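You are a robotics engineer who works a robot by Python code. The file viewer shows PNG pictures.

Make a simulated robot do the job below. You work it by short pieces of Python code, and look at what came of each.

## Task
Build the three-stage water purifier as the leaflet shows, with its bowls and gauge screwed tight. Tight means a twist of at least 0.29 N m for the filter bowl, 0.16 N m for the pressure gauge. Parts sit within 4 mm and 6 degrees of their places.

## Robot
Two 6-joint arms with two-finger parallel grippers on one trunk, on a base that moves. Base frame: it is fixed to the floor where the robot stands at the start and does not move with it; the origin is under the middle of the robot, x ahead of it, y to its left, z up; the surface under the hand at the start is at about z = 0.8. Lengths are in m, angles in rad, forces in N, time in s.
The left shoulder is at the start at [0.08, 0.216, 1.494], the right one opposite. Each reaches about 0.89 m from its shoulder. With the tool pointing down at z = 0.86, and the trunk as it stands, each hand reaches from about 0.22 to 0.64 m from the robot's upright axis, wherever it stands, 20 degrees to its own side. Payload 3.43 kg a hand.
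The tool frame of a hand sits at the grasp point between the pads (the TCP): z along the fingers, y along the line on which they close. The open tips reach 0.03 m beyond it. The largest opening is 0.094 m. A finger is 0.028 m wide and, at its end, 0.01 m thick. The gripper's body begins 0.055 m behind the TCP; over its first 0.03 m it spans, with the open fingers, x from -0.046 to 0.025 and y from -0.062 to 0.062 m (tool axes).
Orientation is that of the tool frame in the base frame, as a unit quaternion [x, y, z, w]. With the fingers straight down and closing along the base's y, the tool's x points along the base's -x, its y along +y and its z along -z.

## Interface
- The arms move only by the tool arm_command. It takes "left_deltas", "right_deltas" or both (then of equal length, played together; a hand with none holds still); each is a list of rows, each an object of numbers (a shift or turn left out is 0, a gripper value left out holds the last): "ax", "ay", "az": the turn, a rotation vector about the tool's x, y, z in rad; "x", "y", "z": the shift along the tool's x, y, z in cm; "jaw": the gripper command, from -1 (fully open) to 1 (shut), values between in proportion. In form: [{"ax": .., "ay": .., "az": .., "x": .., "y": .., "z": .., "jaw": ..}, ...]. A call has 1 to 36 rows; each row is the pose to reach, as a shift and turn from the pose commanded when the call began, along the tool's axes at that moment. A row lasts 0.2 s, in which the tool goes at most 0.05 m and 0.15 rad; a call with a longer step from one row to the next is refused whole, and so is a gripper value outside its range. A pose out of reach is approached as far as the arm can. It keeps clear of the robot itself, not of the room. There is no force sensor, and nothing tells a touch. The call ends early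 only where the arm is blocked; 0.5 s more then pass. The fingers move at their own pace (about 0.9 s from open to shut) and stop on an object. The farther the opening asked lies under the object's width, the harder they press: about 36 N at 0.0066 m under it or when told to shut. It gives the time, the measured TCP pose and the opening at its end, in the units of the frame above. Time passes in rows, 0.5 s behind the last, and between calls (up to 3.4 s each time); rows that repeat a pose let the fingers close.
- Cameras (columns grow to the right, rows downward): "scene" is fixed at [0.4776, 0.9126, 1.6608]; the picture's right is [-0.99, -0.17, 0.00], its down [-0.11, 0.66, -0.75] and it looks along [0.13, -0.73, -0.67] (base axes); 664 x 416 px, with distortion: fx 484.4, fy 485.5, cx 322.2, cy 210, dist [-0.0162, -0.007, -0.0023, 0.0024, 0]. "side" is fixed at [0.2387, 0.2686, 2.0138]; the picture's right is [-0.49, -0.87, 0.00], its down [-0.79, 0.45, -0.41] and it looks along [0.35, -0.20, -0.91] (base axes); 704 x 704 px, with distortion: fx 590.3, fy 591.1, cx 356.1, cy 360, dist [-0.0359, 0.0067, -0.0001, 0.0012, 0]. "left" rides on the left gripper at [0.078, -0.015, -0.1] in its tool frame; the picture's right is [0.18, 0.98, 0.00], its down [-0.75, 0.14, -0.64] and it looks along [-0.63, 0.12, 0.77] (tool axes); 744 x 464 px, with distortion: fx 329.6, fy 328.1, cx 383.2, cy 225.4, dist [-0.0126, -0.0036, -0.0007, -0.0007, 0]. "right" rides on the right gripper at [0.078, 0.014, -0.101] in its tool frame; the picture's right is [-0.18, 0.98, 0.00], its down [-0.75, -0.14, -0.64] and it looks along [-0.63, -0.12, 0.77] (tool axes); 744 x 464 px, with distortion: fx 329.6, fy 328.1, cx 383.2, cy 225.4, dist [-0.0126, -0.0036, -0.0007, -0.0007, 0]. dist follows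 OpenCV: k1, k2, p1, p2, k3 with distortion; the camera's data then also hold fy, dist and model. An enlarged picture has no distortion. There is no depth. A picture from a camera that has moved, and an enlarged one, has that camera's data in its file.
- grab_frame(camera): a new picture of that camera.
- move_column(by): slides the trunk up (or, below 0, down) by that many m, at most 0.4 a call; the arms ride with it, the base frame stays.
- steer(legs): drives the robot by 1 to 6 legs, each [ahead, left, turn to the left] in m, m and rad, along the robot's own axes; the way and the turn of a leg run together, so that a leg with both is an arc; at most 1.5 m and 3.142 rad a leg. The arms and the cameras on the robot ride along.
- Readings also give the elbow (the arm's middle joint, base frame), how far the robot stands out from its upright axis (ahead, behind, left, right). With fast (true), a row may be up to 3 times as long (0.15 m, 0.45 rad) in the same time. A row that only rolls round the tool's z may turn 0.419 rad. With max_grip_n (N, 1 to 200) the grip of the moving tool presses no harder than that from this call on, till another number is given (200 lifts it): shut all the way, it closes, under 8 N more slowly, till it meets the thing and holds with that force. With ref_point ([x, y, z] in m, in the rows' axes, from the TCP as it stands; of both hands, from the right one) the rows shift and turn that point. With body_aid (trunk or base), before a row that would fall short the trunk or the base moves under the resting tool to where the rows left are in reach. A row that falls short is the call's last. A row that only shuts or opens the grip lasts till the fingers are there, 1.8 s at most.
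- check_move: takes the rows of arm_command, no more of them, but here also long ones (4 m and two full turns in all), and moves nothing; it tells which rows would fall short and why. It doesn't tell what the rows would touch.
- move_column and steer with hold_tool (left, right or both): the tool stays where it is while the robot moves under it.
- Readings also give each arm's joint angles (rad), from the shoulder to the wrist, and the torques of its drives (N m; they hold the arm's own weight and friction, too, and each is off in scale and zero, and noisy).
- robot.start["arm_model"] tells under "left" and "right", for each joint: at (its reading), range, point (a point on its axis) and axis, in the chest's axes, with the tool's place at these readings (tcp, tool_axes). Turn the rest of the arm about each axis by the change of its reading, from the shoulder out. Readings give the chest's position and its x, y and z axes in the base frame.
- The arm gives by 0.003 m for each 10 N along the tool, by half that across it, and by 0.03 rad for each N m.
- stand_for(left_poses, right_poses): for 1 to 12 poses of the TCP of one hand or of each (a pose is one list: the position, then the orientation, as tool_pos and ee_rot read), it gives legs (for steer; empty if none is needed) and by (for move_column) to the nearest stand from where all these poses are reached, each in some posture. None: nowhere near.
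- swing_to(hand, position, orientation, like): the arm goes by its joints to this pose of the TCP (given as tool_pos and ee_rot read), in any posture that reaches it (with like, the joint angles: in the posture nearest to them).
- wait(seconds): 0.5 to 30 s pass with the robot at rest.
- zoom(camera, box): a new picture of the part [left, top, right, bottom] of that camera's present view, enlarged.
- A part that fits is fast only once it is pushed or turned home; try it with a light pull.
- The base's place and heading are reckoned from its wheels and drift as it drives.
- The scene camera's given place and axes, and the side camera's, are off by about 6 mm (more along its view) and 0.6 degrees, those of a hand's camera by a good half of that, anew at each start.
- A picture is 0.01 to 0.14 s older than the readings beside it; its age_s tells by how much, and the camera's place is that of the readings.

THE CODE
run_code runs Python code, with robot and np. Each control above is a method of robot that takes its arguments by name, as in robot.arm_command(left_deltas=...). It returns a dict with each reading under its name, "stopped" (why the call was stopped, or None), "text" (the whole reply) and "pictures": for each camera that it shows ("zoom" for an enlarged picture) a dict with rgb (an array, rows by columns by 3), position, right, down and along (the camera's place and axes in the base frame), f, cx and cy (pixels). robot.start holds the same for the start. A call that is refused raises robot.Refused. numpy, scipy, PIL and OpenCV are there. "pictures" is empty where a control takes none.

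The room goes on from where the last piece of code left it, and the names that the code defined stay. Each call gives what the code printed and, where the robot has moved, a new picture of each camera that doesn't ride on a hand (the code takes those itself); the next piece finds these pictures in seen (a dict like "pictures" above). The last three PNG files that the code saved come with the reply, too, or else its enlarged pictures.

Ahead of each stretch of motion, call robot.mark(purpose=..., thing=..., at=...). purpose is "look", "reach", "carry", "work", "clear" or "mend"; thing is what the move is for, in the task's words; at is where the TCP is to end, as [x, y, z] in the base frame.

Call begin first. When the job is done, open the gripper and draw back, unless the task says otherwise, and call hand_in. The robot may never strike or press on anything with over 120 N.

Request:
begin()

```text
The code runs in /workdir/runs/start0.
t: 0.0
left_tool_pos: [0.5291, 0.0552, 1.0323]
left_ee_rot: [0.0, 1.0, -0.001, 0.0]
left_gripper_width: 0.0939
left_joint angles: [-0.344, 0.367, 0.0, 1.536, 0.0, -1.902, 0.344]
left_joint torques: [0.3, 16.89, 0.76, 8.06, 0.18, -0.07, 0.14]
left_elbow: [0.2343, 0.1607, 1.1666]
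right_tool_pos: [0.4448, -0.3197, 1.0305]
right_ee_rot: [0.001, 1.0, 0.0, -0.001]
right_gripper_width: 0.094
right_joint angles: [0.279, 0.11, 0.0, 1.894, 0.0, -2.004, -0.279]
right_joint torques: [-0.39, 9.79, 0.0, 7.24, -0.06, 0.0, 0.08]
right_elbow: [0.153, -0.2378, 1.1388]
trunk travel left (down, up): [-0.825, 0.015]
robot x, y, heading: [-0.0025, -0.0009, -0.003]
stands out: [0.578, 0.332, 0.305, 0.382]
chest position: [-0.0002, 0.0005, 1.4924]
chest axes: [[1.0, 0.0, -0.0002], [0.0, 1.0, 0.0001], [0.0002, -0.0001, 1.0]]
at 0 s; pictures: scene, side
```

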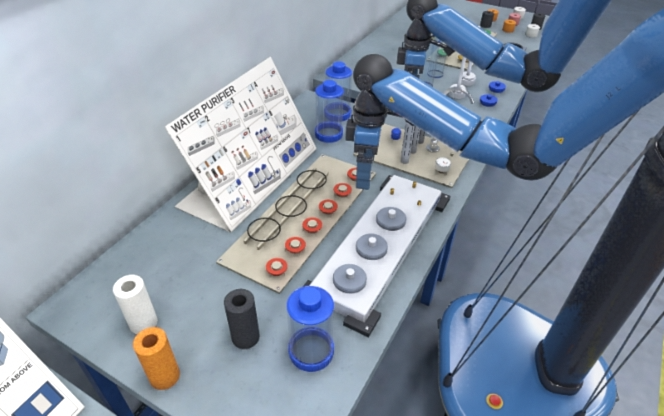

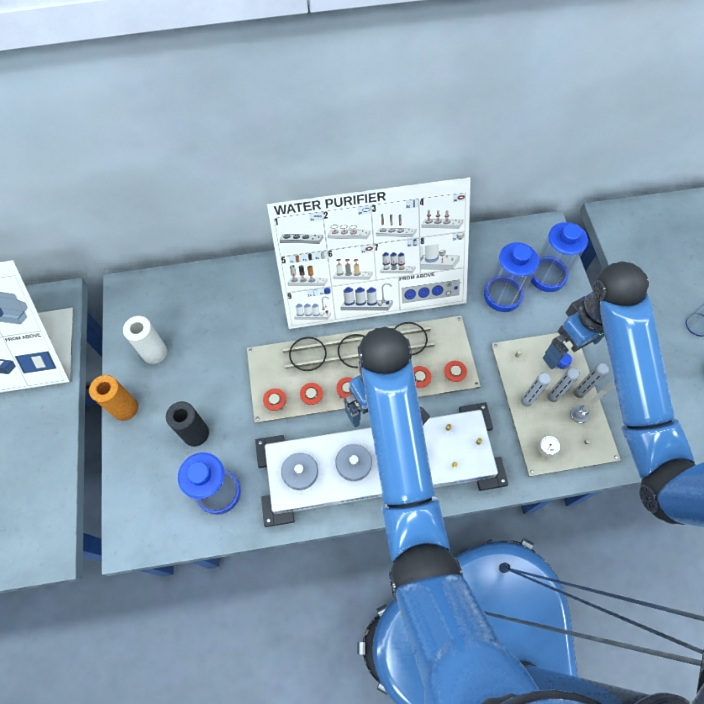

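```python
from PIL import Image
import cv2, os
def save(p, name):
    Image.fromarray(p['rgb']).save(name)
r = robot.zoom(camera='side', box=[260,170,480,335])
print(r['text'])
p=r['pictures']['zoom']; print(p['rgb'].shape, {k:v for k,v in p.items() if k!='rgb'})
save(p,'leaf_side.png')
r = robot.zoom(camera='scene', box=[160,50,325,235])
p=r['pictures']['zoom']; print(p['rgb'].shape)
save(p,'leaf_scene.png')
print(robot.start.keys())
print(robot.start['arm_model'])
```

```text
3.18 times; it has an f, cx and cy of its own
(704, 704, 3) {'position': array([0.2387, 0.2686, 2.0138]), 'right': array([-0.4941, -0.8694,  0.    ]), 'down': array([-0.7937,  0.4511, -0.408 ]), 'along': array([ 0.3547, -0.2016, -0.913 ]), 'f': 1880.1, 'cx': 307.8, 'cy': 695.2, 'age_s': 0.099}
(415, 664, 3)
dict_keys(['stopped', 'text', 't', 'left_tool_pos', 'left_ee_rot', 'left_gripper_width', 'left_joint angles', 'left_joint torques', 'left_elbow', 'right_tool_pos', 'right_ee_rot', 'right_gripper_width', 'right_joint angles', 'right_joint torques', 'right_elbow', 'trunk travel left (down, up)', 'robot x, y, heading', 'stands out', 'chest position', 'chest axes', 'pictures', 'arm_model'])
{'left': {'at': [-0.34383, 0.36634, 0.0, 1.53624, 0.0, -1.90241, 0.34383], 'range': [[-1.8675, 1.8675], [-1.15192, 2.16421], [0.0, 0.0], [0.03491, 2.56563], [-2.86234, 2.86234], [-2.00713, 2.00713], [-3.00197, 3.00197]], 'point': [[0.0797, 0.2157, 0.1021], [0.0797, 0.2157, 0.0002], [0.1164, 0.2026, -0.1013], [0.2345, 0.1603, -0.3249], [0.3363, 0.1238, -0.3268], [0.5285, 0.055, -0.2564], [0.5285, 0.055, -0.3264]], 'axis': [[-0.0002, 0.0001, 1.0], [-0.3372, -0.9414, 0.0], [0.0, 0.0, 0.0], [-0.3372, -0.9414, 0.0], [-0.89, 0.3188, -0.3259], [-0.3371, -0.9415, -0.0001], [-0.0003, 0.0, 1.0]], 'slides': [False, False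, False, False, False, False, False], 'tcp': [0.5285, 0.055, -0.4614], 'tool_axes': [[-1.0, 0.0, -0.0003], [0.0, 1.0, 0.0], [0.0003, 0.0, -1.0]]}, 'right': {'at': [0.2789, 0.10926, 0.0, 1.89421, -0.00035, -2.00329, -0.2796], 'range': [[-1.8675, 1.8675], [-1.15192, 2.16421], [0.0, 0.0], [0.03491, 2.56563], [-2.86234, 2.86234], [-2.00713, 2.00713], [-3.00197, 3.00197]], 'point': [[0.0797, -0.2155, 0.1021], [0.0797, -0.2155, 0.0002], [0.0911, -0.2188, -0.1078], [0.1531, -0.2366, -0.356], [0.2567, -0.2662, -0.347], [0.4452, -0.3202, -0.2564], [0.4452, -0.3202, -0.3264]], 'axis': [[0.0002, -0.0001, -1.0], [-0.2753, -0.9614, 0.0], [0.0, 0.0, 0.0], [-0.2753, -0.9614, 0.0], [0.8727, -0.2499, 0.4195], [-0.2754, -0.9613, 0.0003], [0.0003, -0.0004, -1.0]], 'slides': [False, False, False, False, False, False, False], 'tcp': [0.4453, -0.3203, -0.4614], 'tool_axes': [[-1.0, -0.0006, -0.0003], [-0.0006, 1.0, -0.0004], [0.0003, -0.0004, -1.0]]}}
at 0 s; pictures: leaf_side.png, leaf_scene.png
```

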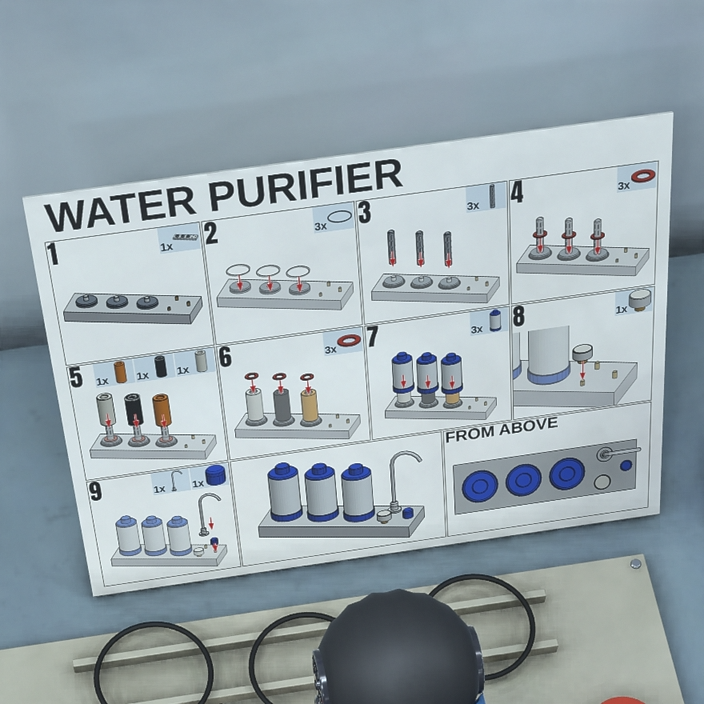

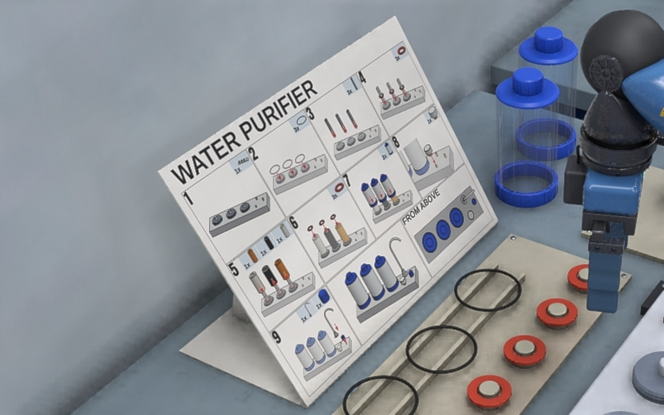

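```python
def z(cam, box, name):
    r = robot.zoom(camera=cam, box=box)
    p=r['pictures']['zoom']
    save(p,name)
    return p
z('side',[272,205,382,290],'a.png')
z('side',[366,190,476,280],'b.png')
z('side',[280,250,390,330],'c.png')
```

```text
at 0 s; pictures: a.png, b.png, c.png
```

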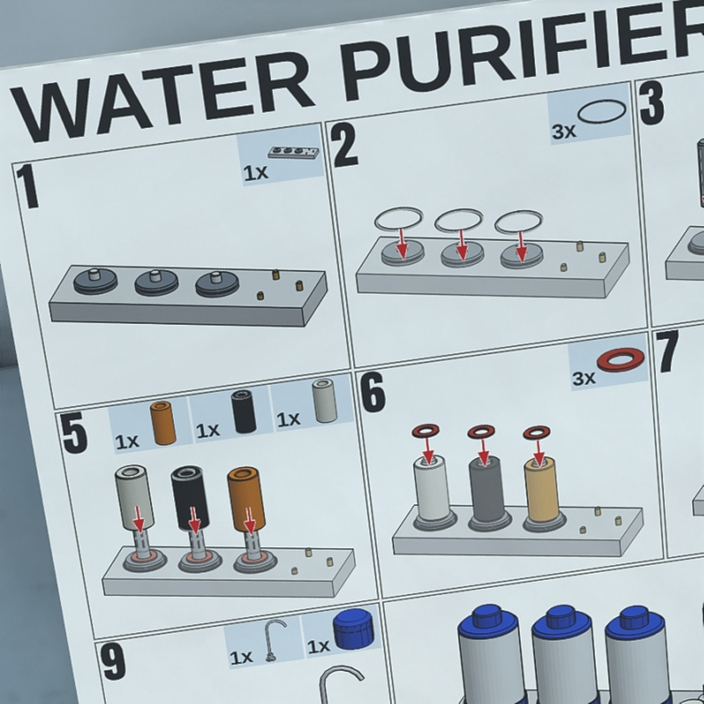

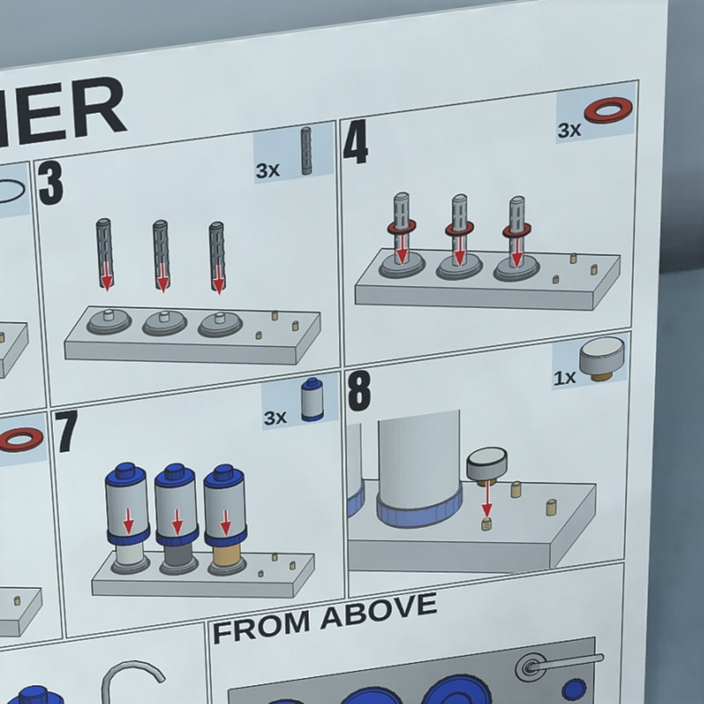

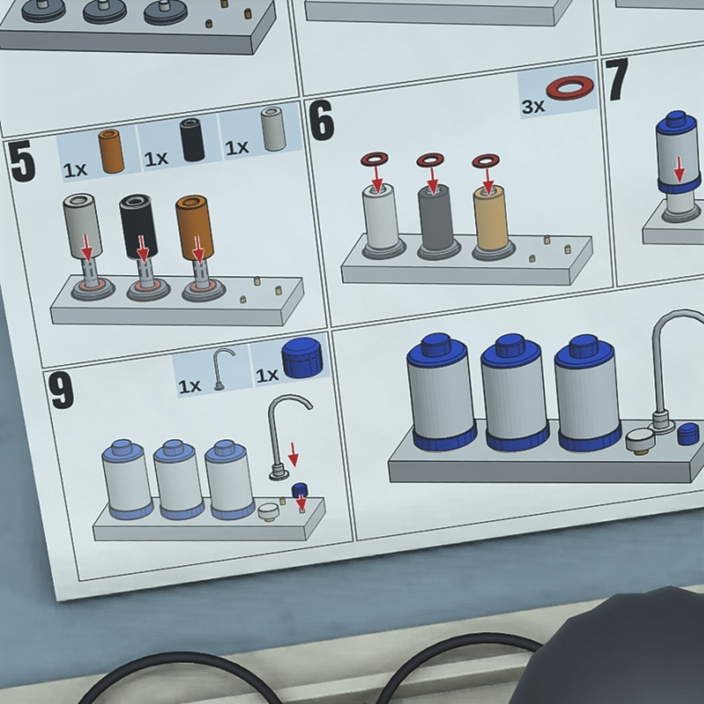

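```python
z('side',[366,230,476,320],'a.png')
z('side',[485,320,635,480],'b.png')
z('side',[240,310,510,535],'c.png')
```

```text
at 0 s; pictures: a.png, b.png, c.png
```

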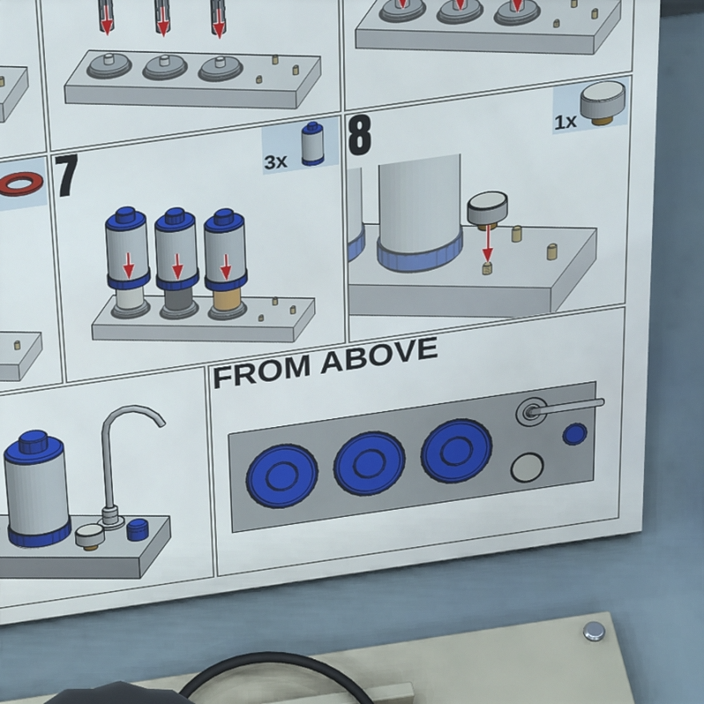

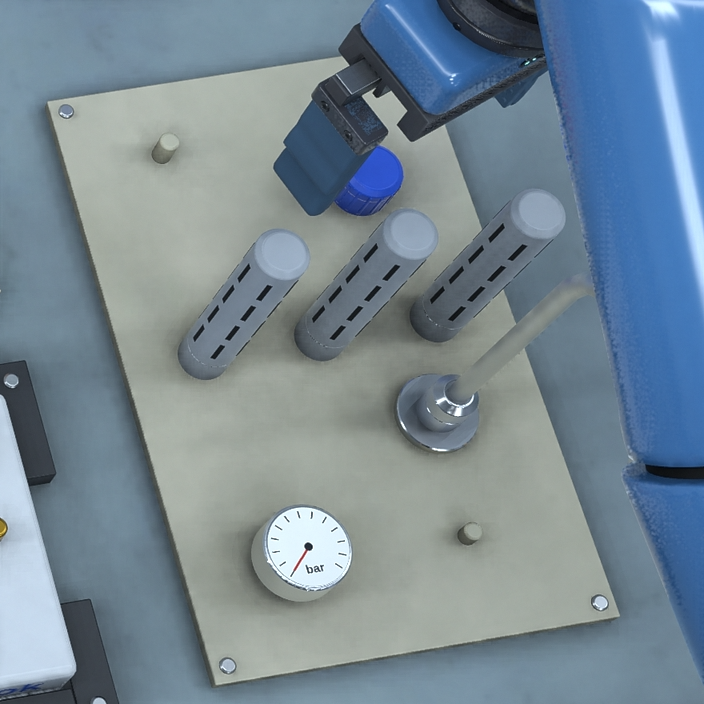

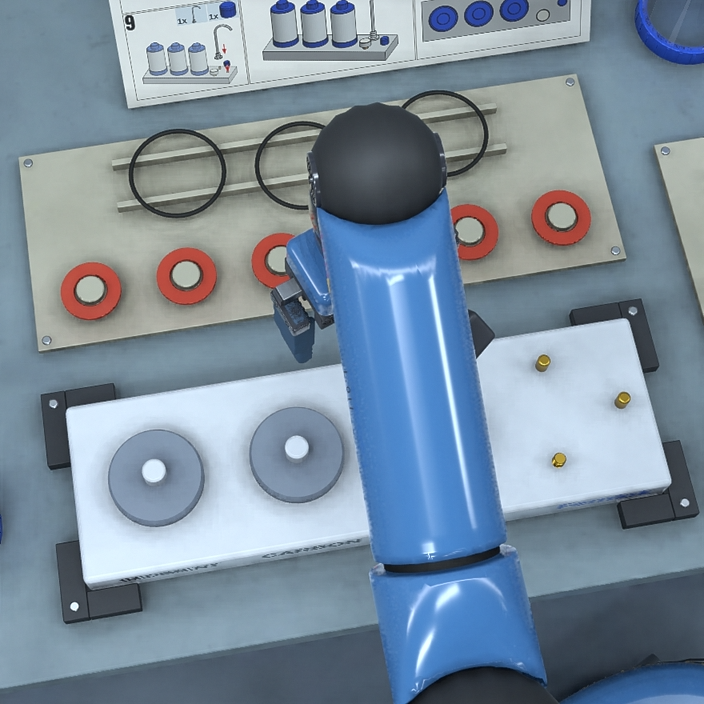

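```python
r=robot.grab_frame(camera='left'); L0=r['pictures']['left']; save(L0,'l.png'); print({k:v for k,v in L0.items() if k!='rgb'})
r=robot.grab_frame(camera='right'); R0=r['pictures']['right']; save(R0,'r.png'); print({k:v for k,v in R0.items() if k!='rgb'})
z('scene',[350,90,490,210],'c.png')
print(robot.start['text'])
for k,p in robot.start['pictures'].items(): print(k,{k:v for k,v in p.items() if k!='rgb'})
```

```text
{'position': array([0.4511, 0.0421, 1.1314]), 'right': array([-0.186 ,  0.9825, -0.0014]), 'down': array([0.7533, 0.1435, 0.6418]), 'along': array([ 0.6308,  0.1183, -0.7669]), 'f': 329.6, 'cx': 383.2, 'cy': 225.4, 'fy': 328.1, 'dist': array([-0.0126, -0.0036, -0.0007, -0.0007,  0.    ]), 'model': 'radial', 'age_s': 0.123}
{'position': array([ 0.3685, -0.3068,  1.1324]), 'right': array([1.829e-01, 9.831e-01, 1.000e-04]), 'down': array([ 0.7538, -0.1402,  0.642 ]), 'along': array([ 0.6311, -0.1174, -0.7667]), 'f': 329.6, 'cx': 383.2, 'cy': 225.4, 'fy': 328.1, 'dist': array([-0.0126, -0.0036, -0.0007, -0.0007,  0.    ]), 'model': 'radial', 'age_s': 0.098}
t: 0.0
left_tool_pos: [0.5291, 0.0552, 1.0323]
left_ee_rot: [0.0, 1.0, -0.001, 0.0]
left_gripper_width: 0.0939
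left_joint angles: [-0.344, 0.367, 0.0, 1.536, 0.0, -1.902, 0.344]
left_joint torques: [0.3, 16.89, 0.76, 8.06, 0.18, -0.07, 0.14]
left_elbow: [0.2343, 0.1607, 1.1666]
right_tool_pos: [0.4448, -0.3197, 1.0305]
right_ee_rot: [0.001, 1.0, 0.0, -0.001]
right_gripper_width: 0.094
right_joint angles: [0.279, 0.11, 0.0, 1.894, 0.0, -2.004, -0.279]
right_joint torques: [-0.39, 9.79, 0.0, 7.24, -0.06, 0.0, 0.08]
right_elbow: [0.153, -0.2378, 1.1388]
trunk travel left (down, up): [-0.825, 0.015]
robot x, y, heading: [-0.0025, -0.0009, -0.003]
stands out: [0.578, 0.332, 0.305, 0.382]
chest position: [-0.0002, 0.0005, 1.4924]
chest axes: [[1.0, 0.0, -0.0002], [0.0, 1.0, 0.0001], [0.0002, -0.0001, 1.0]]
scene {'position': array([0.4776, 0.9126, 1.6608]), 'right': array([-0.9851, -0.1721,  0.    ]), 'down': array([-0.1147,  0.6565, -0.7455]), 'along': array([ 0.1283, -0.7344, -0.6665]), 'f': 484.4, 'cx': 322.2, 'cy': 210.0, 'fy': 485.5, 'dist': array([-0.0162, -0.007 , -0.0023,  0.0024,  0.    ]), 'model': 'radial', 'age_s': 0.098}
right {'position': array([ 0.3685, -0.3068,  1.1324]), 'right': array([1.829e-01, 9.831e-01, 1.000e-04]), 'down': array([ 0.7538, -0.1402,  0.642 ]), 'along': array([ 0.6311, -0.1174, -0.7667]), 'f': 329.6, 'cx': 383.2, 'cy': 225.4, 'fy': 328.1, 'dist': array([-0.0126, -0.0036, -0.0007, -0.0007,  0.    ]), 'model': 'radial', 'age_s': 0.098}
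left {'position': array([0.4511, 0.0421, 1.1314]), 'right': array([-0.186 ,  0.9825, -0.0014]), 'down': array([0.7533, 0.1435, 0.6418]), 'along': array([ 0.6308,  0.1183, -0.7669]), 'f': 329.6, 'cx': 383.2, 'cy': 225.4, 'fy': 328.1, 'dist': array([-0.0126, -0.0036, -0.0007, -0.0007,  0.    ]), 'model': 'radial', 'age_s': 0.123}
side {'position': array([0.2387, 0.2686, 2.0138]), 'right': array([-0.4941, -0.8694,  0.    ]), 'down': array([-0.7937,  0.4511, -0.408 ]), 'along': array([ 0.3547, -0.2016, -0.913 ]), 'f': 590.3, 'cx': 356.1, 'cy': 360.0, 'fy': 591.1, 'dist': array([-0.0359,  0.0067, -0.0001,  0.0012,  0.    ]), 'model': 'radial', 'age_s': 0.099}
at 0 s; pictures: l.png, r.png, c.png
```

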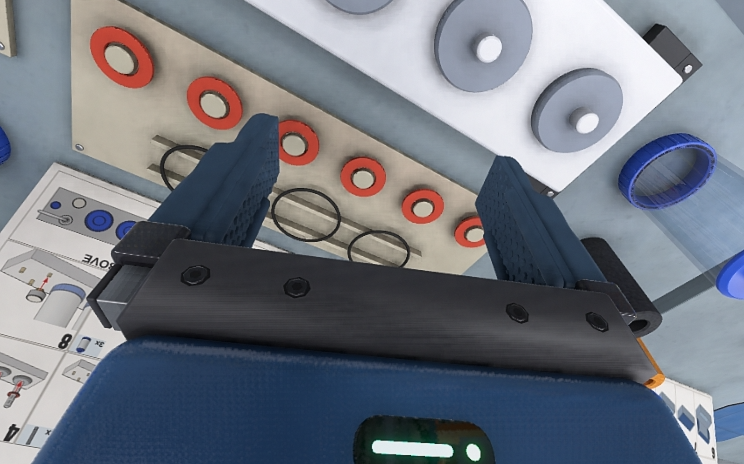

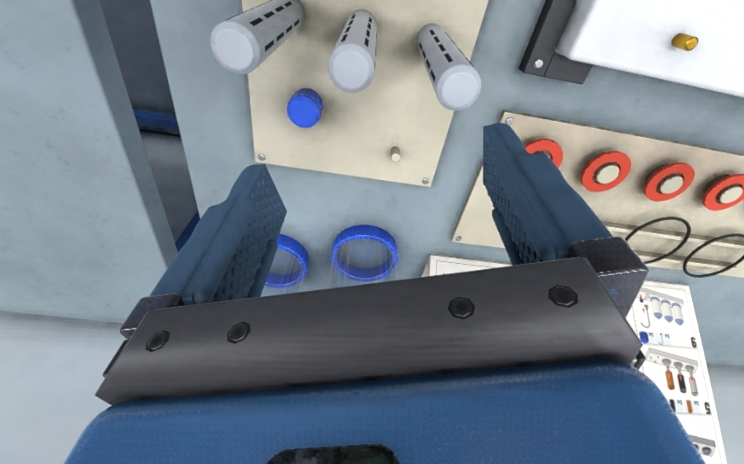

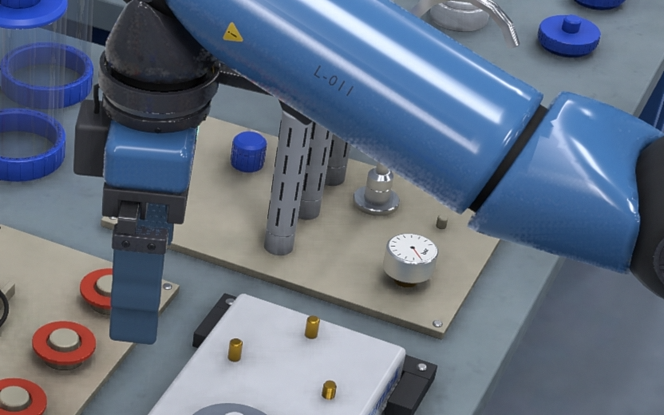

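```python
from scipy.spatial.transform import Rotation as Rot
from scipy.optimize import least_squares
np.set_printoptions(precision=4, suppress=True, linewidth=160)
def camR(p):
    R=np.array([p['right'],p['down'],p['along']],float).T
    U,S,Vt=np.linalg.svd(R); return U@Vt
def Kof(p):
    return np.array([[p['f'],0,p['cx']],[0,p.get('fy',p['f']),p['cy']],[0,0,1.]])
def ray(p,uv):
    uv=np.array(uv,float).reshape(-1,1,2)
    d=np.array(p.get('dist',np.zeros(5)),float)
    n=cv2.undistortPoints(uv,Kof(p),d).reshape(-1,2)
    v=np.c_[n,np.ones(len(n))]@camR(p).T
    v/=np.linalg.norm(v,axis=1)[:,None]
    return v if len(v)>1 else v[0]
def proj(p,X):
    X=np.atleast_2d(np.array(X,float))
    c=(X-np.array(p['position']))@camR(p)
    x=c[:,0]/c[:,2]; y=c[:,1]/c[:,2]
    k1,k2,p1,p2,k3=p.get('dist',np.zeros(5))
    r2=x*x+y*y; k=1+k1*r2+k2*r2*r2+k3*r2**3
    xd=x*k+2*p1*x*y+p2*(r2+2*x*x); yd=y*k+p1*(r2+2*y*y)+2*p2*x*y
    o=np.c_[p['f']*xd+p['cx'],p.get('fy',p['f'])*yd+p['cy']]
    return o if len(o)>1 else o[0]
def onz(p,uv,zz):
    v=np.atleast_2d(ray(p,uv)); o=np.array(p['position'])
    X=o+v*((zz-o[2])/v[:,2])[:,None]
    return X if len(X)>1 else X[0]
def tri(obs):
    A=np.zeros((3,3)); b=np.zeros(3)
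    for p,uv in obs:
        v=ray(p,uv); M=np.eye(3)-np.outer(v,v); A+=M; b+=M@np.array(p['position'])
    X=np.linalg.solve(A,b)
    return X,[np.linalg.norm(np.cross(ray(p,uv),X-np.array(p['position']))) for p,uv in obs]
S0=robot.start['pictures']['scene']; D0=robot.start['pictures']['side']
for n,a,b in [('spig1',(349,273),(299,471)),('spig2',(371,241),(354,460)),('gauge',(443,161),(551,444)),('bowlL top',(310,297),(199,471)),('white top',(128,286),(137,327)),('black top',(239,300),(180,415)),('orange',(150,341),(103,388)),('bowlR1',(329,84),(521,253)),('bowlR2',(339,66),(571,234)),('g1',(276,265),(274,398))]:
    print(n,tri([(S0,a),(D0,b)]))
Z={}
Z['s1']=z('scene',[290,220,420,340],'a.png')
Z['s2']=z('scene',[215,200,345,300],'b.png')
Z['s3']=z('scene',[100,260,350,400],'c.png')
```

```text
spig1 (array([0.5354, 0.2303, 0.8684]), [np.float64(0.0035063792719547994), np.float64(0.0035063792719549386)])
spig2 (array([0.4998, 0.1257, 0.8682]), [np.float64(0.0020517857227516515), np.float64(0.0020517857227517404)])
gauge (array([ 0.3325, -0.2404,  0.852 ]), [np.float64(0.00081335383524873), np.float64(0.0008133538352485706)])
bowlL top (array([0.5911, 0.3901, 0.9778]), [np.float64(0.00035881359844031015), np.float64(0.0003588135984403902)])
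white top (array([0.9519, 0.388 , 0.9275]), [np.float64(0.0005433962401814764), np.float64(0.0005433962401817992)])
black top (array([0.7282, 0.3838, 0.9296]), [np.float64(0.0007682796894125279), np.float64(0.0007682796894125205)])
orange (array([0.8564, 0.4965, 0.9285]), [np.float64(0.0003034837981086574), np.float64(0.0003034837981084295)])
bowlR1 (array([ 0.6814, -0.3768,  0.9874]), [np.float64(0.00160393998489862), np.float64(0.0016039399848986884)])
bowlR2 (array([ 0.6692, -0.4989,  0.987 ]), [np.float64(0.002418268392755692), np.float64(0.002418268392756009)])
g1 (array([0.7077, 0.2038, 0.833 ]), [np.float64(0.0007074871383397574), np.float64(0.0007074871383396944)])
at 0 s; pictures: a.png, b.png, c.png
```

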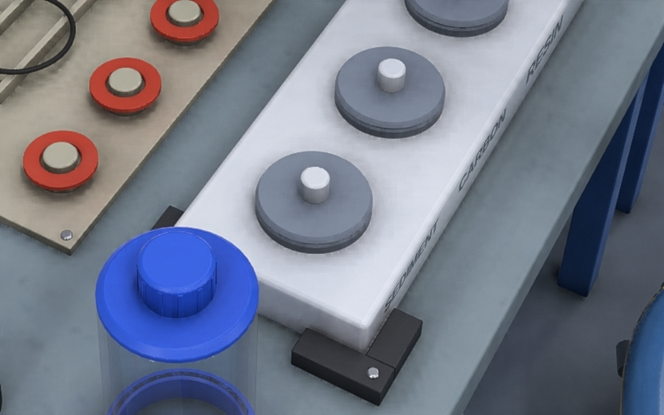

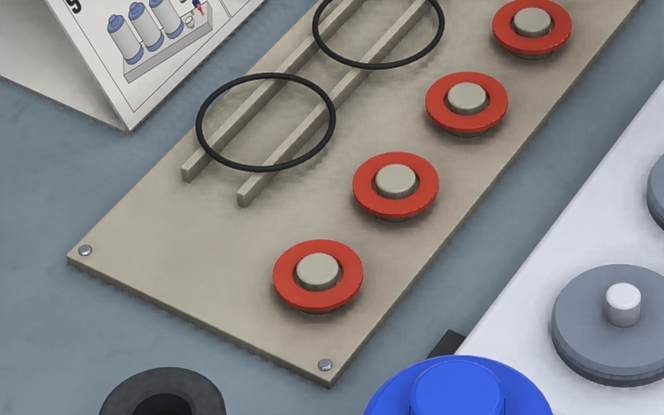

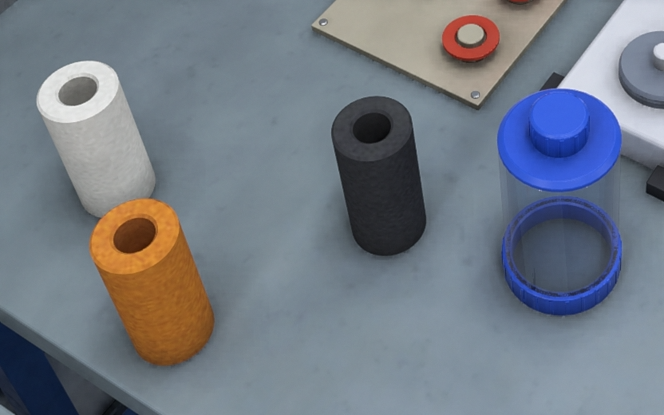

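```python
import time, pickle
SIZE={'scene':(664,416),'side':(704,704),'left':(744,464),'right':(744,464)}
def zat(cam,base,X,k=6):
    uv=proj(base,X) if len(X)==3 else np.array(X,float)
    W,H=SIZE[cam]; w=W/k/2; h=H/k/2
    u=min(max(uv[0],w),W-w); v=min(max(uv[1],h),H-h)
    r=robot.zoom(camera=cam,box=[int(round(u-w)),int(round(v-h)),int(round(u+w)),int(round(v+h))])
    p=r['pictures']['zoom']; p['cam']=cam
    return p
t=time.time()
p=zat('side',D0,[0.52,0.18,0.86]); print(time.time()-t); save(p,'a.png'); print({k:v for k,v in p.items() if k!='rgb'})
p=zat('left',L0,[0.52,0.2,0.86],3.5); save(p,'b.png');print({k:v for k,v in p.items() if k!='rgb'})
p=zat('left',L0,(330,200),3.5); save(p,'c.png')
```

```text
1.019340991973877
{'position': array([0.2387, 0.2686, 2.0138]), 'right': array([-0.4941, -0.8694,  0.    ]), 'down': array([-0.7937,  0.4511, -0.408 ]), 'along': array([ 0.3547, -0.2016, -0.913 ]), 'f': 3507.6, 'cx': 537.8, 'cy': -270.3, 'age_s': 0.099, 'cam': 'side'}
{'position': array([0.4511, 0.0421, 1.1314]), 'right': array([-0.186 ,  0.9825, -0.0014]), 'down': array([0.7533, 0.1435, 0.6418]), 'along': array([ 0.6308,  0.1183, -0.7669]), 'f': 1120.9, 'cx': -225.2, 'cy': 647.8, 'age_s': 0.123, 'cam': 'left'}
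at 0 s; pictures: a.png, b.png, c.png
```

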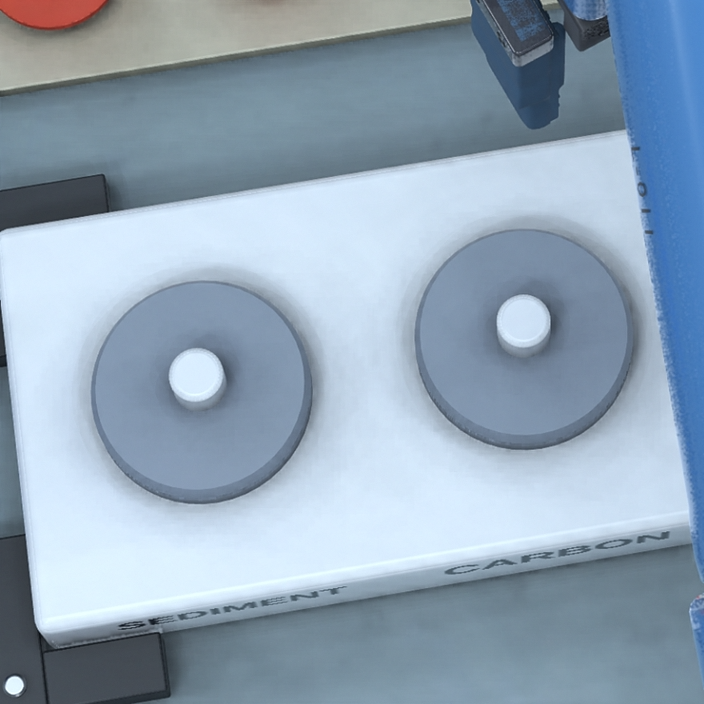

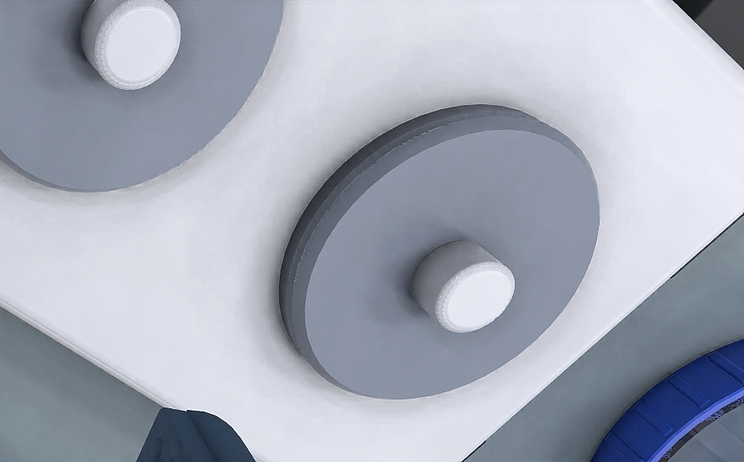

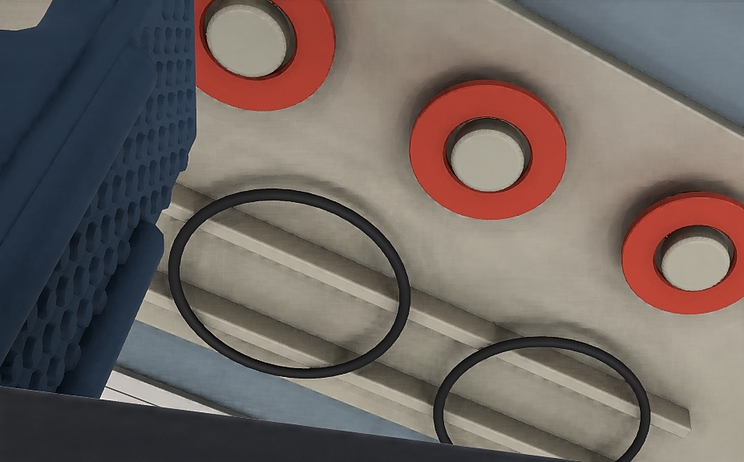

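```python
BASE={'scene':S0,'side':D0,'left':L0,'right':R0}
F={}
for n,uv,zz in [('t1a',(251,349),.812),('t1b',(257,417),.812),('t1c',(459,321),.812),('t1d',(476,384),.812),
  ('t2a',(497,342),.812),('t2b',(532,472),.812),('t2c',(615,458),.812),('peg1',(519,353),.825),('peg2',(587,442),.825),
  ('c1',(260,441),.83),('c2',(268,519),.83),('c3',(483,406),.83),('c4',(503,480),.83),
  ('p_fau',(448,426),.857),('p_cap',(479,440),.857),('p_gau',(455,464),.855),('sp1',(299,471),.868),('sp2',(354,460),.868),
  ('g1',(274,398),.833),('g2',(311,392),.833),('g3',(347,387),.833),('g5',(420,375),.833),('g6',(456,370),.833),
  ('gauge',(551,444),.852),('cap',(566,359),.835),('tu1',(544,378),.93),('tu2',(573,373),.93),('tu3',(602,369),.93)]:
    F[n]=onz(D0,uv,zz)
F['g4']=(F['g3']+F['g5'])/2
F['sp3']=2*F['sp2']-F['sp1']
F['t2d']=F['t2a']+F['t2c']-F['t2b']
for n in F: print(n,F[n])
TZ={}
def inview(cam,p,X,m=6):
    c=(np.array(X)-p['position'])@camR(p)
    if c[2]<0.02: return False
    u,v=proj(p,X); W,H=SIZE[cam]
    return m<u<W-m and m<v<H-m
for cam in BASE:
    TZ[cam]={}
    pics=[]
    for n,X in F.items():
        if not inview(cam,BASE[cam],X): continue
        k=6 if cam in('scene','side') else 4
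        got=None
        for q in pics:
            if inview(cam,q,X,90): got=q;break
        if got is None:
            got=zat(cam,BASE[cam],X,k); pics.append(got)
        TZ[cam][n]=got
    print(cam,len(pics))
def crop(p,uv,h=70,s=1):
    M=np.array([[s,0,h*s-uv[0]*s],[0,s,h*s-uv[1]*s]],float)
    return cv2.warpAffine(p['rgb'],M,(int(2*h*s),int(2*h*s)),flags=cv2.INTER_CUBIC)
def montage(items,cols,name):
    hh,ww=items[0].shape[:2]
    rows=(len(items)+cols-1)//cols
    M=np.zeros((rows*hh,cols*ww,3),np.uint8)
    for i,im in enumerate(items): M[(i//cols)*hh:(i//cols+1)*hh,(i%cols)*ww:(i%cols+1)*ww]=im
    Image.fromarray(M).save(name)
def lab(im,t):
    im=np.ascontiguousarray(im)
    cv2.putText(im,t,(3,14),cv2.FONT_HERSHEY_SIMPLEX,0.5,(255,255,0),1,cv2.LINE_AA); cv2.rectangle(im,(0,0),(im.shape[1]-1,im.shape[0]-1),(0,0,0),1); return im
def mont_cam(cams,name,cols=7):
    its=[]
    for cam in cams:
      for n,p in TZ[cam].items():
        im=crop(p,proj(p,F[n]),80)
        cv2.drawMarker(im,(80,80),(0,255,0),cv2.MARKER_CROSS,8,1)
        its.append(lab(im,cam[:2]+' '+n))
    montage(its,cols,name)
mont_cam(['scene'],'a.png'); mont_cam(['side'],'b.png'); mont_cam(['left','right'],'c.png')
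```

```text
t1a [0.8462 0.1957 0.812 ]
t1b [0.6944 0.2538 0.812 ]
t1c [ 0.674  -0.2509  0.812 ]
t1d [ 0.5257 -0.1968  0.812 ]
t2a [ 0.5868 -0.2961  0.812 ]
t2b [ 0.3067 -0.1872  0.812 ]
t2c [ 0.2438 -0.356   0.812 ]
peg1 [ 0.5366 -0.3169  0.825 ]
peg2 [ 0.2998 -0.3201  0.825 ]
c1 [0.6374 0.2713 0.83  ]
c2 [0.4868 0.3271 0.83  ]
c3 [ 0.4724 -0.1744  0.83  ]
c4 [ 0.3216 -0.1196  0.83  ]
p_fau [ 0.4668 -0.0773  0.857 ]
p_cap [ 0.4108 -0.1157  0.857 ]
p_gau [ 0.3939 -0.0467  0.855 ]
sp1 [0.5319 0.2311 0.868 ]
sp2 [0.4978 0.1262 0.868 ]
g1 [0.7069 0.2039 0.833 ]
g2 [0.68   0.1288 0.833 ]
g3 [0.652  0.0562 0.833 ]
g5 [ 0.5982 -0.0949  0.833 ]
g6 [ 0.5694 -0.1693  0.833 ]
gauge [ 0.3318 -0.2401  0.852 ]
cap [ 0.471  -0.3936  0.835 ]
tu1 [ 0.4411 -0.2763  0.93  ]
tu2 [ 0.4209 -0.3335  0.93  ]
tu3 [ 0.3988 -0.3899  0.93  ]
g4 [ 0.6251 -0.0194  0.833 ]
sp3 [0.4636 0.0213 0.868 ]
t2d [ 0.5239 -0.4649  0.812 ]
scene 15
side 14
left 10
right 10
at 0 s; pictures: a.png, b.png, c.png
```

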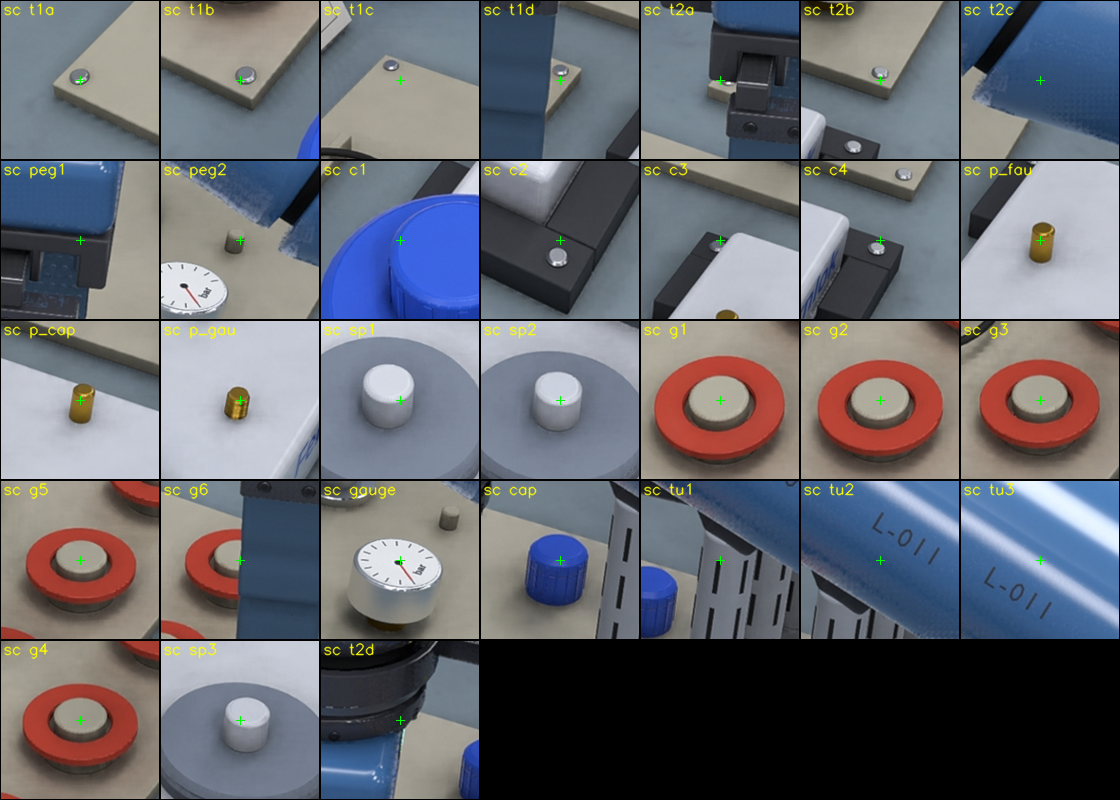

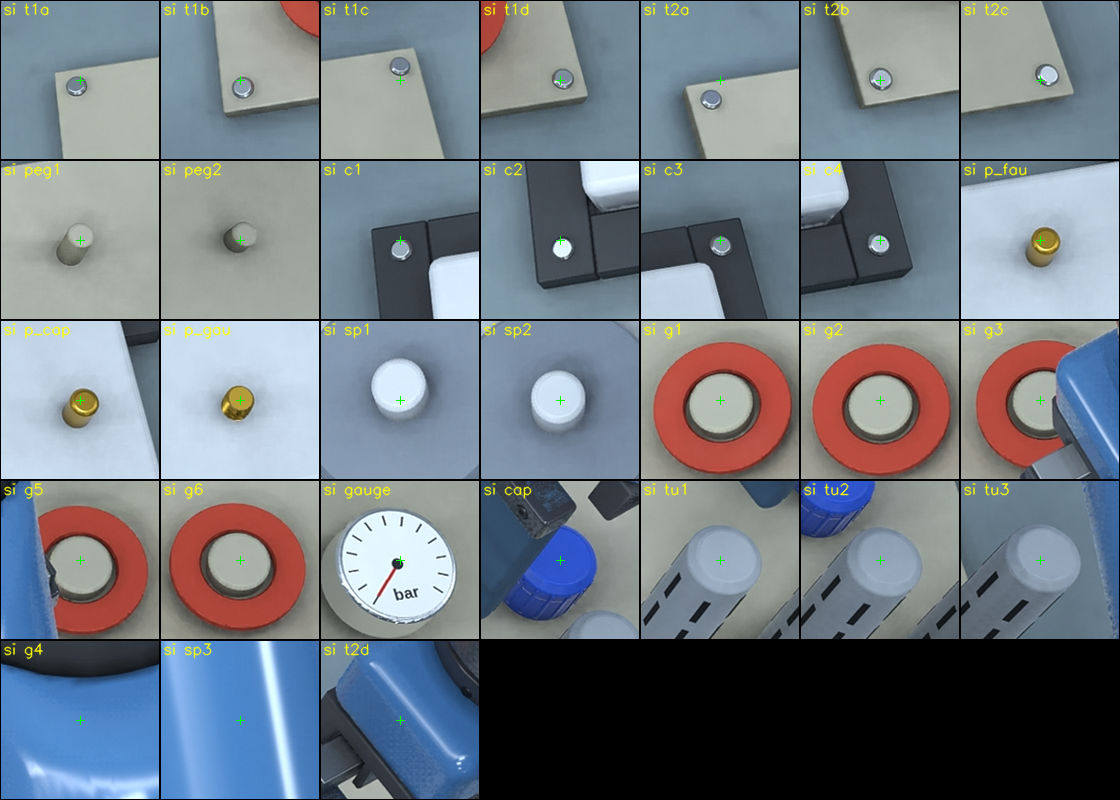

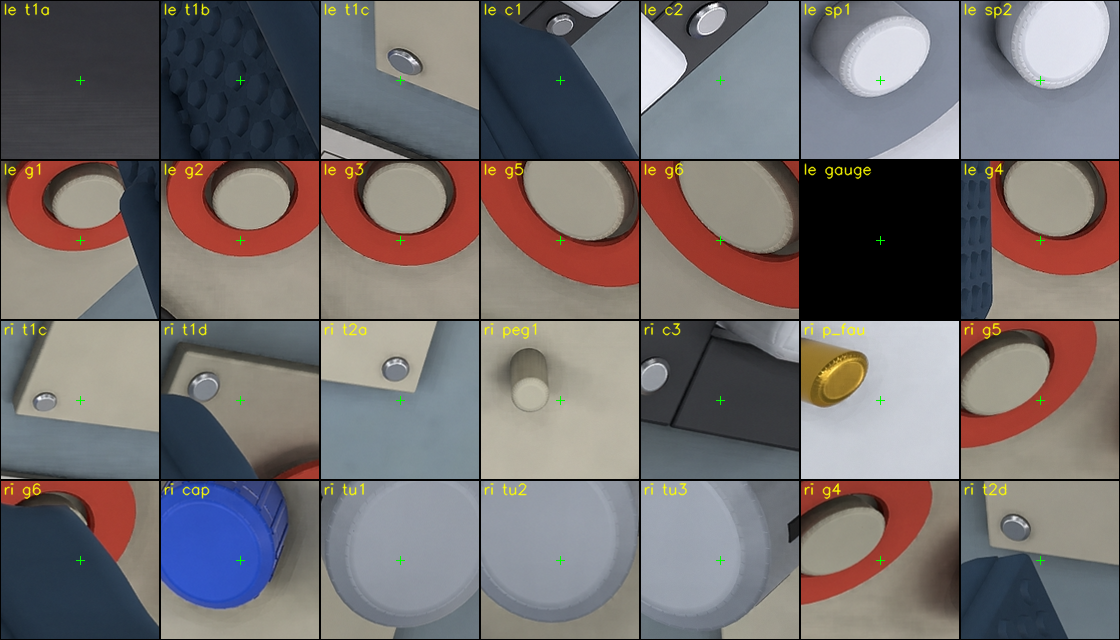

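```python
picks={'scene':dict(t1a=(79,75),t1b=(246,74),t1c=(391,64),t1d=(561,70),t2b=(880,72),peg2=(235,234),c2=(558,257),c4=(877,248),p_fau=(1043,227),p_cap=(84,388),p_gau=(238,392),sp1=(388,381),sp2=(558,387),g1=(719,396),g2=(880,395),g3=(1040,394),g5=(81,556),gauge=(397,562),cap=(558,548),g4=(80,715),sp3=(248,712)),
'side':dict(t1a=(76,86),t1b=(242,87),t1c=(400,65),t1d=(563,77),t2a=(711,98),t2b=(881,78),t2c=(1047,74),peg1=(80,235),peg2=(245,233),c1=(400,249),c2=(562,248),c3=(721,244),c4=(879,243),p_fau=(1046,239),p_cap=(84,402),p_gau=(240,399),sp1=(399,385),sp2=(558,397),g1=(720,403),g2=(880,403),g6=(239,561),gauge=(397,564),tu1=(724,558),tu2=(885,561),tu3=(1044,557)),
'left':dict(t1c=(404,62),c1=(561,25),c2=(709,19),sp1=(886,56),sp2=(1059,41),g1=(88,201),g2=(251,199),g3=(405,199),g5=(573,196),g6=(735,200),g4=(1049,199)),
'right':dict(t1c=(44,402),t1d=(205,387),t2a=(396,369),peg1=(530,395),c3=(654,375),p_fau=(841,378),g5=(1005,378),cap=(213,551),tu1=(404,553),tu2=(560,539),tu3=(672,551),g4=(841,541),t2d=(1016,528))}
OBS=[]
def light(p): return {k:v for k,v in p.items() if k!='rgb'}
for cam in picks:
    for n,(u,v) in picks[cam].items():
        p=TZ[cam][n]; uv=proj(p,F[n])+np.array([u%160-80,v%160-80])
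        OBS.append((cam,light(p),n,uv,1.0 if cam in('scene','side') else 2.0))
CORR={c:np.zeros(6) for c in SIZE}
def fix(p,cam=None,corr=None):
    cam=cam or p['cam']; c=(corr or CORR)[cam]
    R=camR(p); q=dict(p); q['position']=np.array(p['position'])+R@c[:3]
    R2=R@Rot.from_rotvec(c[3:]).as_matrix()
    q['right'],q['down'],q['along']=R2.T; q['cam']=cam
    return q
def BA(OBS,F,verbose=True):
    cnt={}
    for o in OBS: cnt[o[2]]=cnt.get(o[2],0)+1
    names=[n for n in cnt if cnt[n]>=2]; cams=list(SIZE)
    ob=[o for o in OBS if o[2] in names]
    x0=np.r_[np.concatenate([CORR[c] for c in cams]),np.concatenate([F[n] for n in names])]
    sig={'scene':[.004,.004,.007]+[.007]*3,'side':[.004,.004,.007]+[.007]*3,'left':[.002,.002,.003]+[.004]*3,'right':[.002,.002,.003]+[.004]*3}
    def res(x):
        corr={c:x[6*i:6*i+6] for i,c in enumerate(cams)}
        P={n:x[24+3*i:27+3*i] for i,n in enumerate(names)}
        r=[(proj(fix(p,cam,corr),P[n])-uv)/s for cam,p,n,uv,s in ob]
        r+=[corr[c]/np.array(sig[c]) for c in cams]
        return np.concatenate(r)
    s=least_squares(res,x0,loss='soft_l1',f_scale=2,x_scale=0.001)
    x=s.x; r=res(x)
    cov=np.linalg.inv(s.jac.T@s.jac); sd=np.sqrt(np.diag(cov))
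    corr={c:x[6*i:6*i+6] for i,c in enumerate(cams)}
    P={n:x[24+3*i:27+3*i] for i,n in enumerate(names)}
    if verbose:
        for i,c in enumerate(cams): print(c,corr[c],sd[6*i:6*i+6])
        for i,n in enumerate(names): print(n,P[n],sd[24+3*i:27+3*i],[ (o[0][:2],np.round(r[2*j:2*j+2],1).tolist()) for j,o in enumerate(ob) if o[2]==n and np.abs(r[2*j:2*j+2]).max()>1.2])
    return corr,P
corr,P=BA(OBS,F)
CORR.update(corr)
```

```text
scene [ 0.0021  0.0023 -0.0006 -0.004   0.002  -0.0066] [0.003  0.003  0.005  0.0026 0.0026 0.0032]
side [-0.0017 -0.003  -0.0039 -0.0058  0.004  -0.0041] [0.0031 0.003  0.0043 0.0028 0.0027 0.0024]
left [-0.0026  0.0011 -0.0004 -0.005  -0.0027  0.0001] [0.0018 0.0016 0.002  0.0037 0.0028 0.0024]
right [ 0.0014 -0.002  -0.0003 -0.001   0.0018  0.    ] [0.0019 0.0018 0.0021 0.003  0.0035 0.0026]
t1a [0.8413 0.1977 0.8052] [0.0029 0.0025 0.003 ] []
t1b [0.6871 0.254  0.8058] [0.0025 0.0025 0.0028] []
t1c [ 0.6762 -0.2588  0.8059] [0.0026 0.0022 0.0031] []
t1d [ 0.5216 -0.2023  0.8064] [0.0022 0.002  0.003 ] []
t2b [ 0.3012 -0.1931  0.8062] [0.0021 0.0021 0.0033] []
peg2 [ 0.2958 -0.3328  0.8136] [0.0022 0.0025 0.0037] []
c2 [0.4807 0.3281 0.8126] [0.0022 0.0026 0.0026] []
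c4 [ 0.3158 -0.1266  0.8135] [0.0021 0.002  0.0032] []
p_fau [ 0.461  -0.082   0.8534] [0.002  0.0019 0.0026] []
p_cap [ 0.4045 -0.1196  0.8542] [0.002  0.0019 0.0029] []
p_gau [ 0.3893 -0.0503  0.8495] [0.002  0.0019 0.0028] []
sp1 [0.5309 0.2285 0.8661] [0.0021 0.0023 0.0024] []
sp2 [0.4937 0.1252 0.8662] [0.002  0.002  0.0025] []
g1 [0.7028 0.2035 0.8242] [0.0025 0.0024 0.0027] []
g2 [0.6755 0.1279 0.8249] [0.0024 0.0022 0.0027] []
g3 [0.648  0.053  0.8242] [0.0023 0.0021 0.0027] []
g5 [ 0.5937 -0.0982  0.8242] [0.0022 0.0019 0.0028] []
gauge [ 0.3267 -0.247   0.8396] [0.0021 0.0022 0.0033] []
cap [ 0.468  -0.3978  0.8316] [0.0022 0.0026 0.0035] []
g4 [ 0.6213 -0.0225  0.8243] [0.0023 0.002  0.0028] []
t2a [ 0.5788 -0.2937  0.8054] [0.0024 0.0022 0.0033] []
peg1 [ 0.5341 -0.3223  0.8213] [0.0023 0.0022 0.0034] []
c1 [0.6334 0.2725 0.8129] [0.0024 0.0025 0.0028] []
c3 [ 0.4681 -0.1816  0.8148] [0.0021 0.0019 0.0029] []
g6 [ 0.5661 -0.1736  0.8244] [0.0023 0.0023 0.0036] []
tu1 [ 0.4347 -0.2753  0.9405] [0.002  0.0019 0.0026] []
tu2 [ 0.4126 -0.3285  0.9466] [0.002  0.0021 0.0033] []
tu3 [ 0.3936 -0.3891  0.9403] [0.0022 0.0041 0.0073] []
at 0 s; pictures: none, as the robot has not moved
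```

```python
F.update(P)
def circ(C,r,n=120,a0=0,a1=2*np.pi,nrm=None):
    a=np.linspace(a0,a1,n); pts=np.c_[r*np.cos(a),r*np.sin(a),0*a]
    if nrm is not None:
        nrm=np.array(nrm,float); nrm/=np.linalg.norm(nrm)
        ax=np.cross([0,0,1.],nrm); s=np.linalg.norm(ax)
        if s>1e-9: pts=Rot.from_rotvec(ax/s*np.arctan2(s,nrm[2])).apply(pts)
    return pts+np.array(C)
def draw(p,curves,name=None,col=(0,255,0),dots=True):
    im=np.ascontiguousarray(p['rgb'].copy())
    for c in curves:
        uv=np.atleast_2d(proj(p,c))
        if dots:
            for u,v in uv:
                if abs(u)<5000 and abs(v)<5000: cv2.circle(im,(int(round(u*16)),int(round(v*16))),10,col,-1,cv2.LINE_AA,4)
        else: cv2.polylines(im,[np.round(uv*16).astype(np.int32)],False,col,1,cv2.LINE_AA,4)
    if name: Image.fromarray(im).save(name)
    return im
def zf(cam,X,k=6,base=None):
    b=base or BASE[cam]
    return fix(zat(cam,b,proj(fix(b,cam),X) if len(X)==3 else X,k))
ex=F['sp2']-F['sp1']; ex[2]=0; print(np.linalg.norm(ex)); ex/=np.linalg.norm(ex); print(np.degrees(np.arctan2(ex[1],ex[0])))
d=F['g6']-F['g1']; print(np.linalg.norm(d)/5, np.degrees(np.arctan2(d[1],d[0])))
fS=fix(S0,'scene'); fD=fix(D0,'side'); fL=fix(L0,'left'); fR=fix(R0,'right')
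for a,b in [((264,229),(307,353)),((312,179),(409,338))]:
    print(tri([(fS,a),(fD,b)]))
o1=tri([(fS,(264,229)),(fD,(307,353))])[0]
pa=zf('side',o1); pb=zf('scene',o1)
draw(pa,[circ(o1,0.04,60)],'a.png'); draw(pb,[circ(o1,0.04,60)],'b.png')
pc=zf('scene',F['sp1']); 
draw(pc,[circ(F['sp1'],0.009,30),circ(F['sp1']-[0,0,.016],0.035,60),circ(F['sp1']-[0,0,.026],0.037,60)],'c.png')
```

```text
0.10988149232337305
-109.81393837361013
0.08021156522542068 -109.92626736728326
(array([0.7636, 0.0917, 0.8206]), [np.float64(0.001008132741466071), np.float64(0.001008132741466178)])
(array([ 0.6844, -0.1262,  0.8197]), [np.float64(0.0007923604966576804), np.float64(0.0007923604966575904)])
at 0 s; pictures: a.png, b.png, c.png
```

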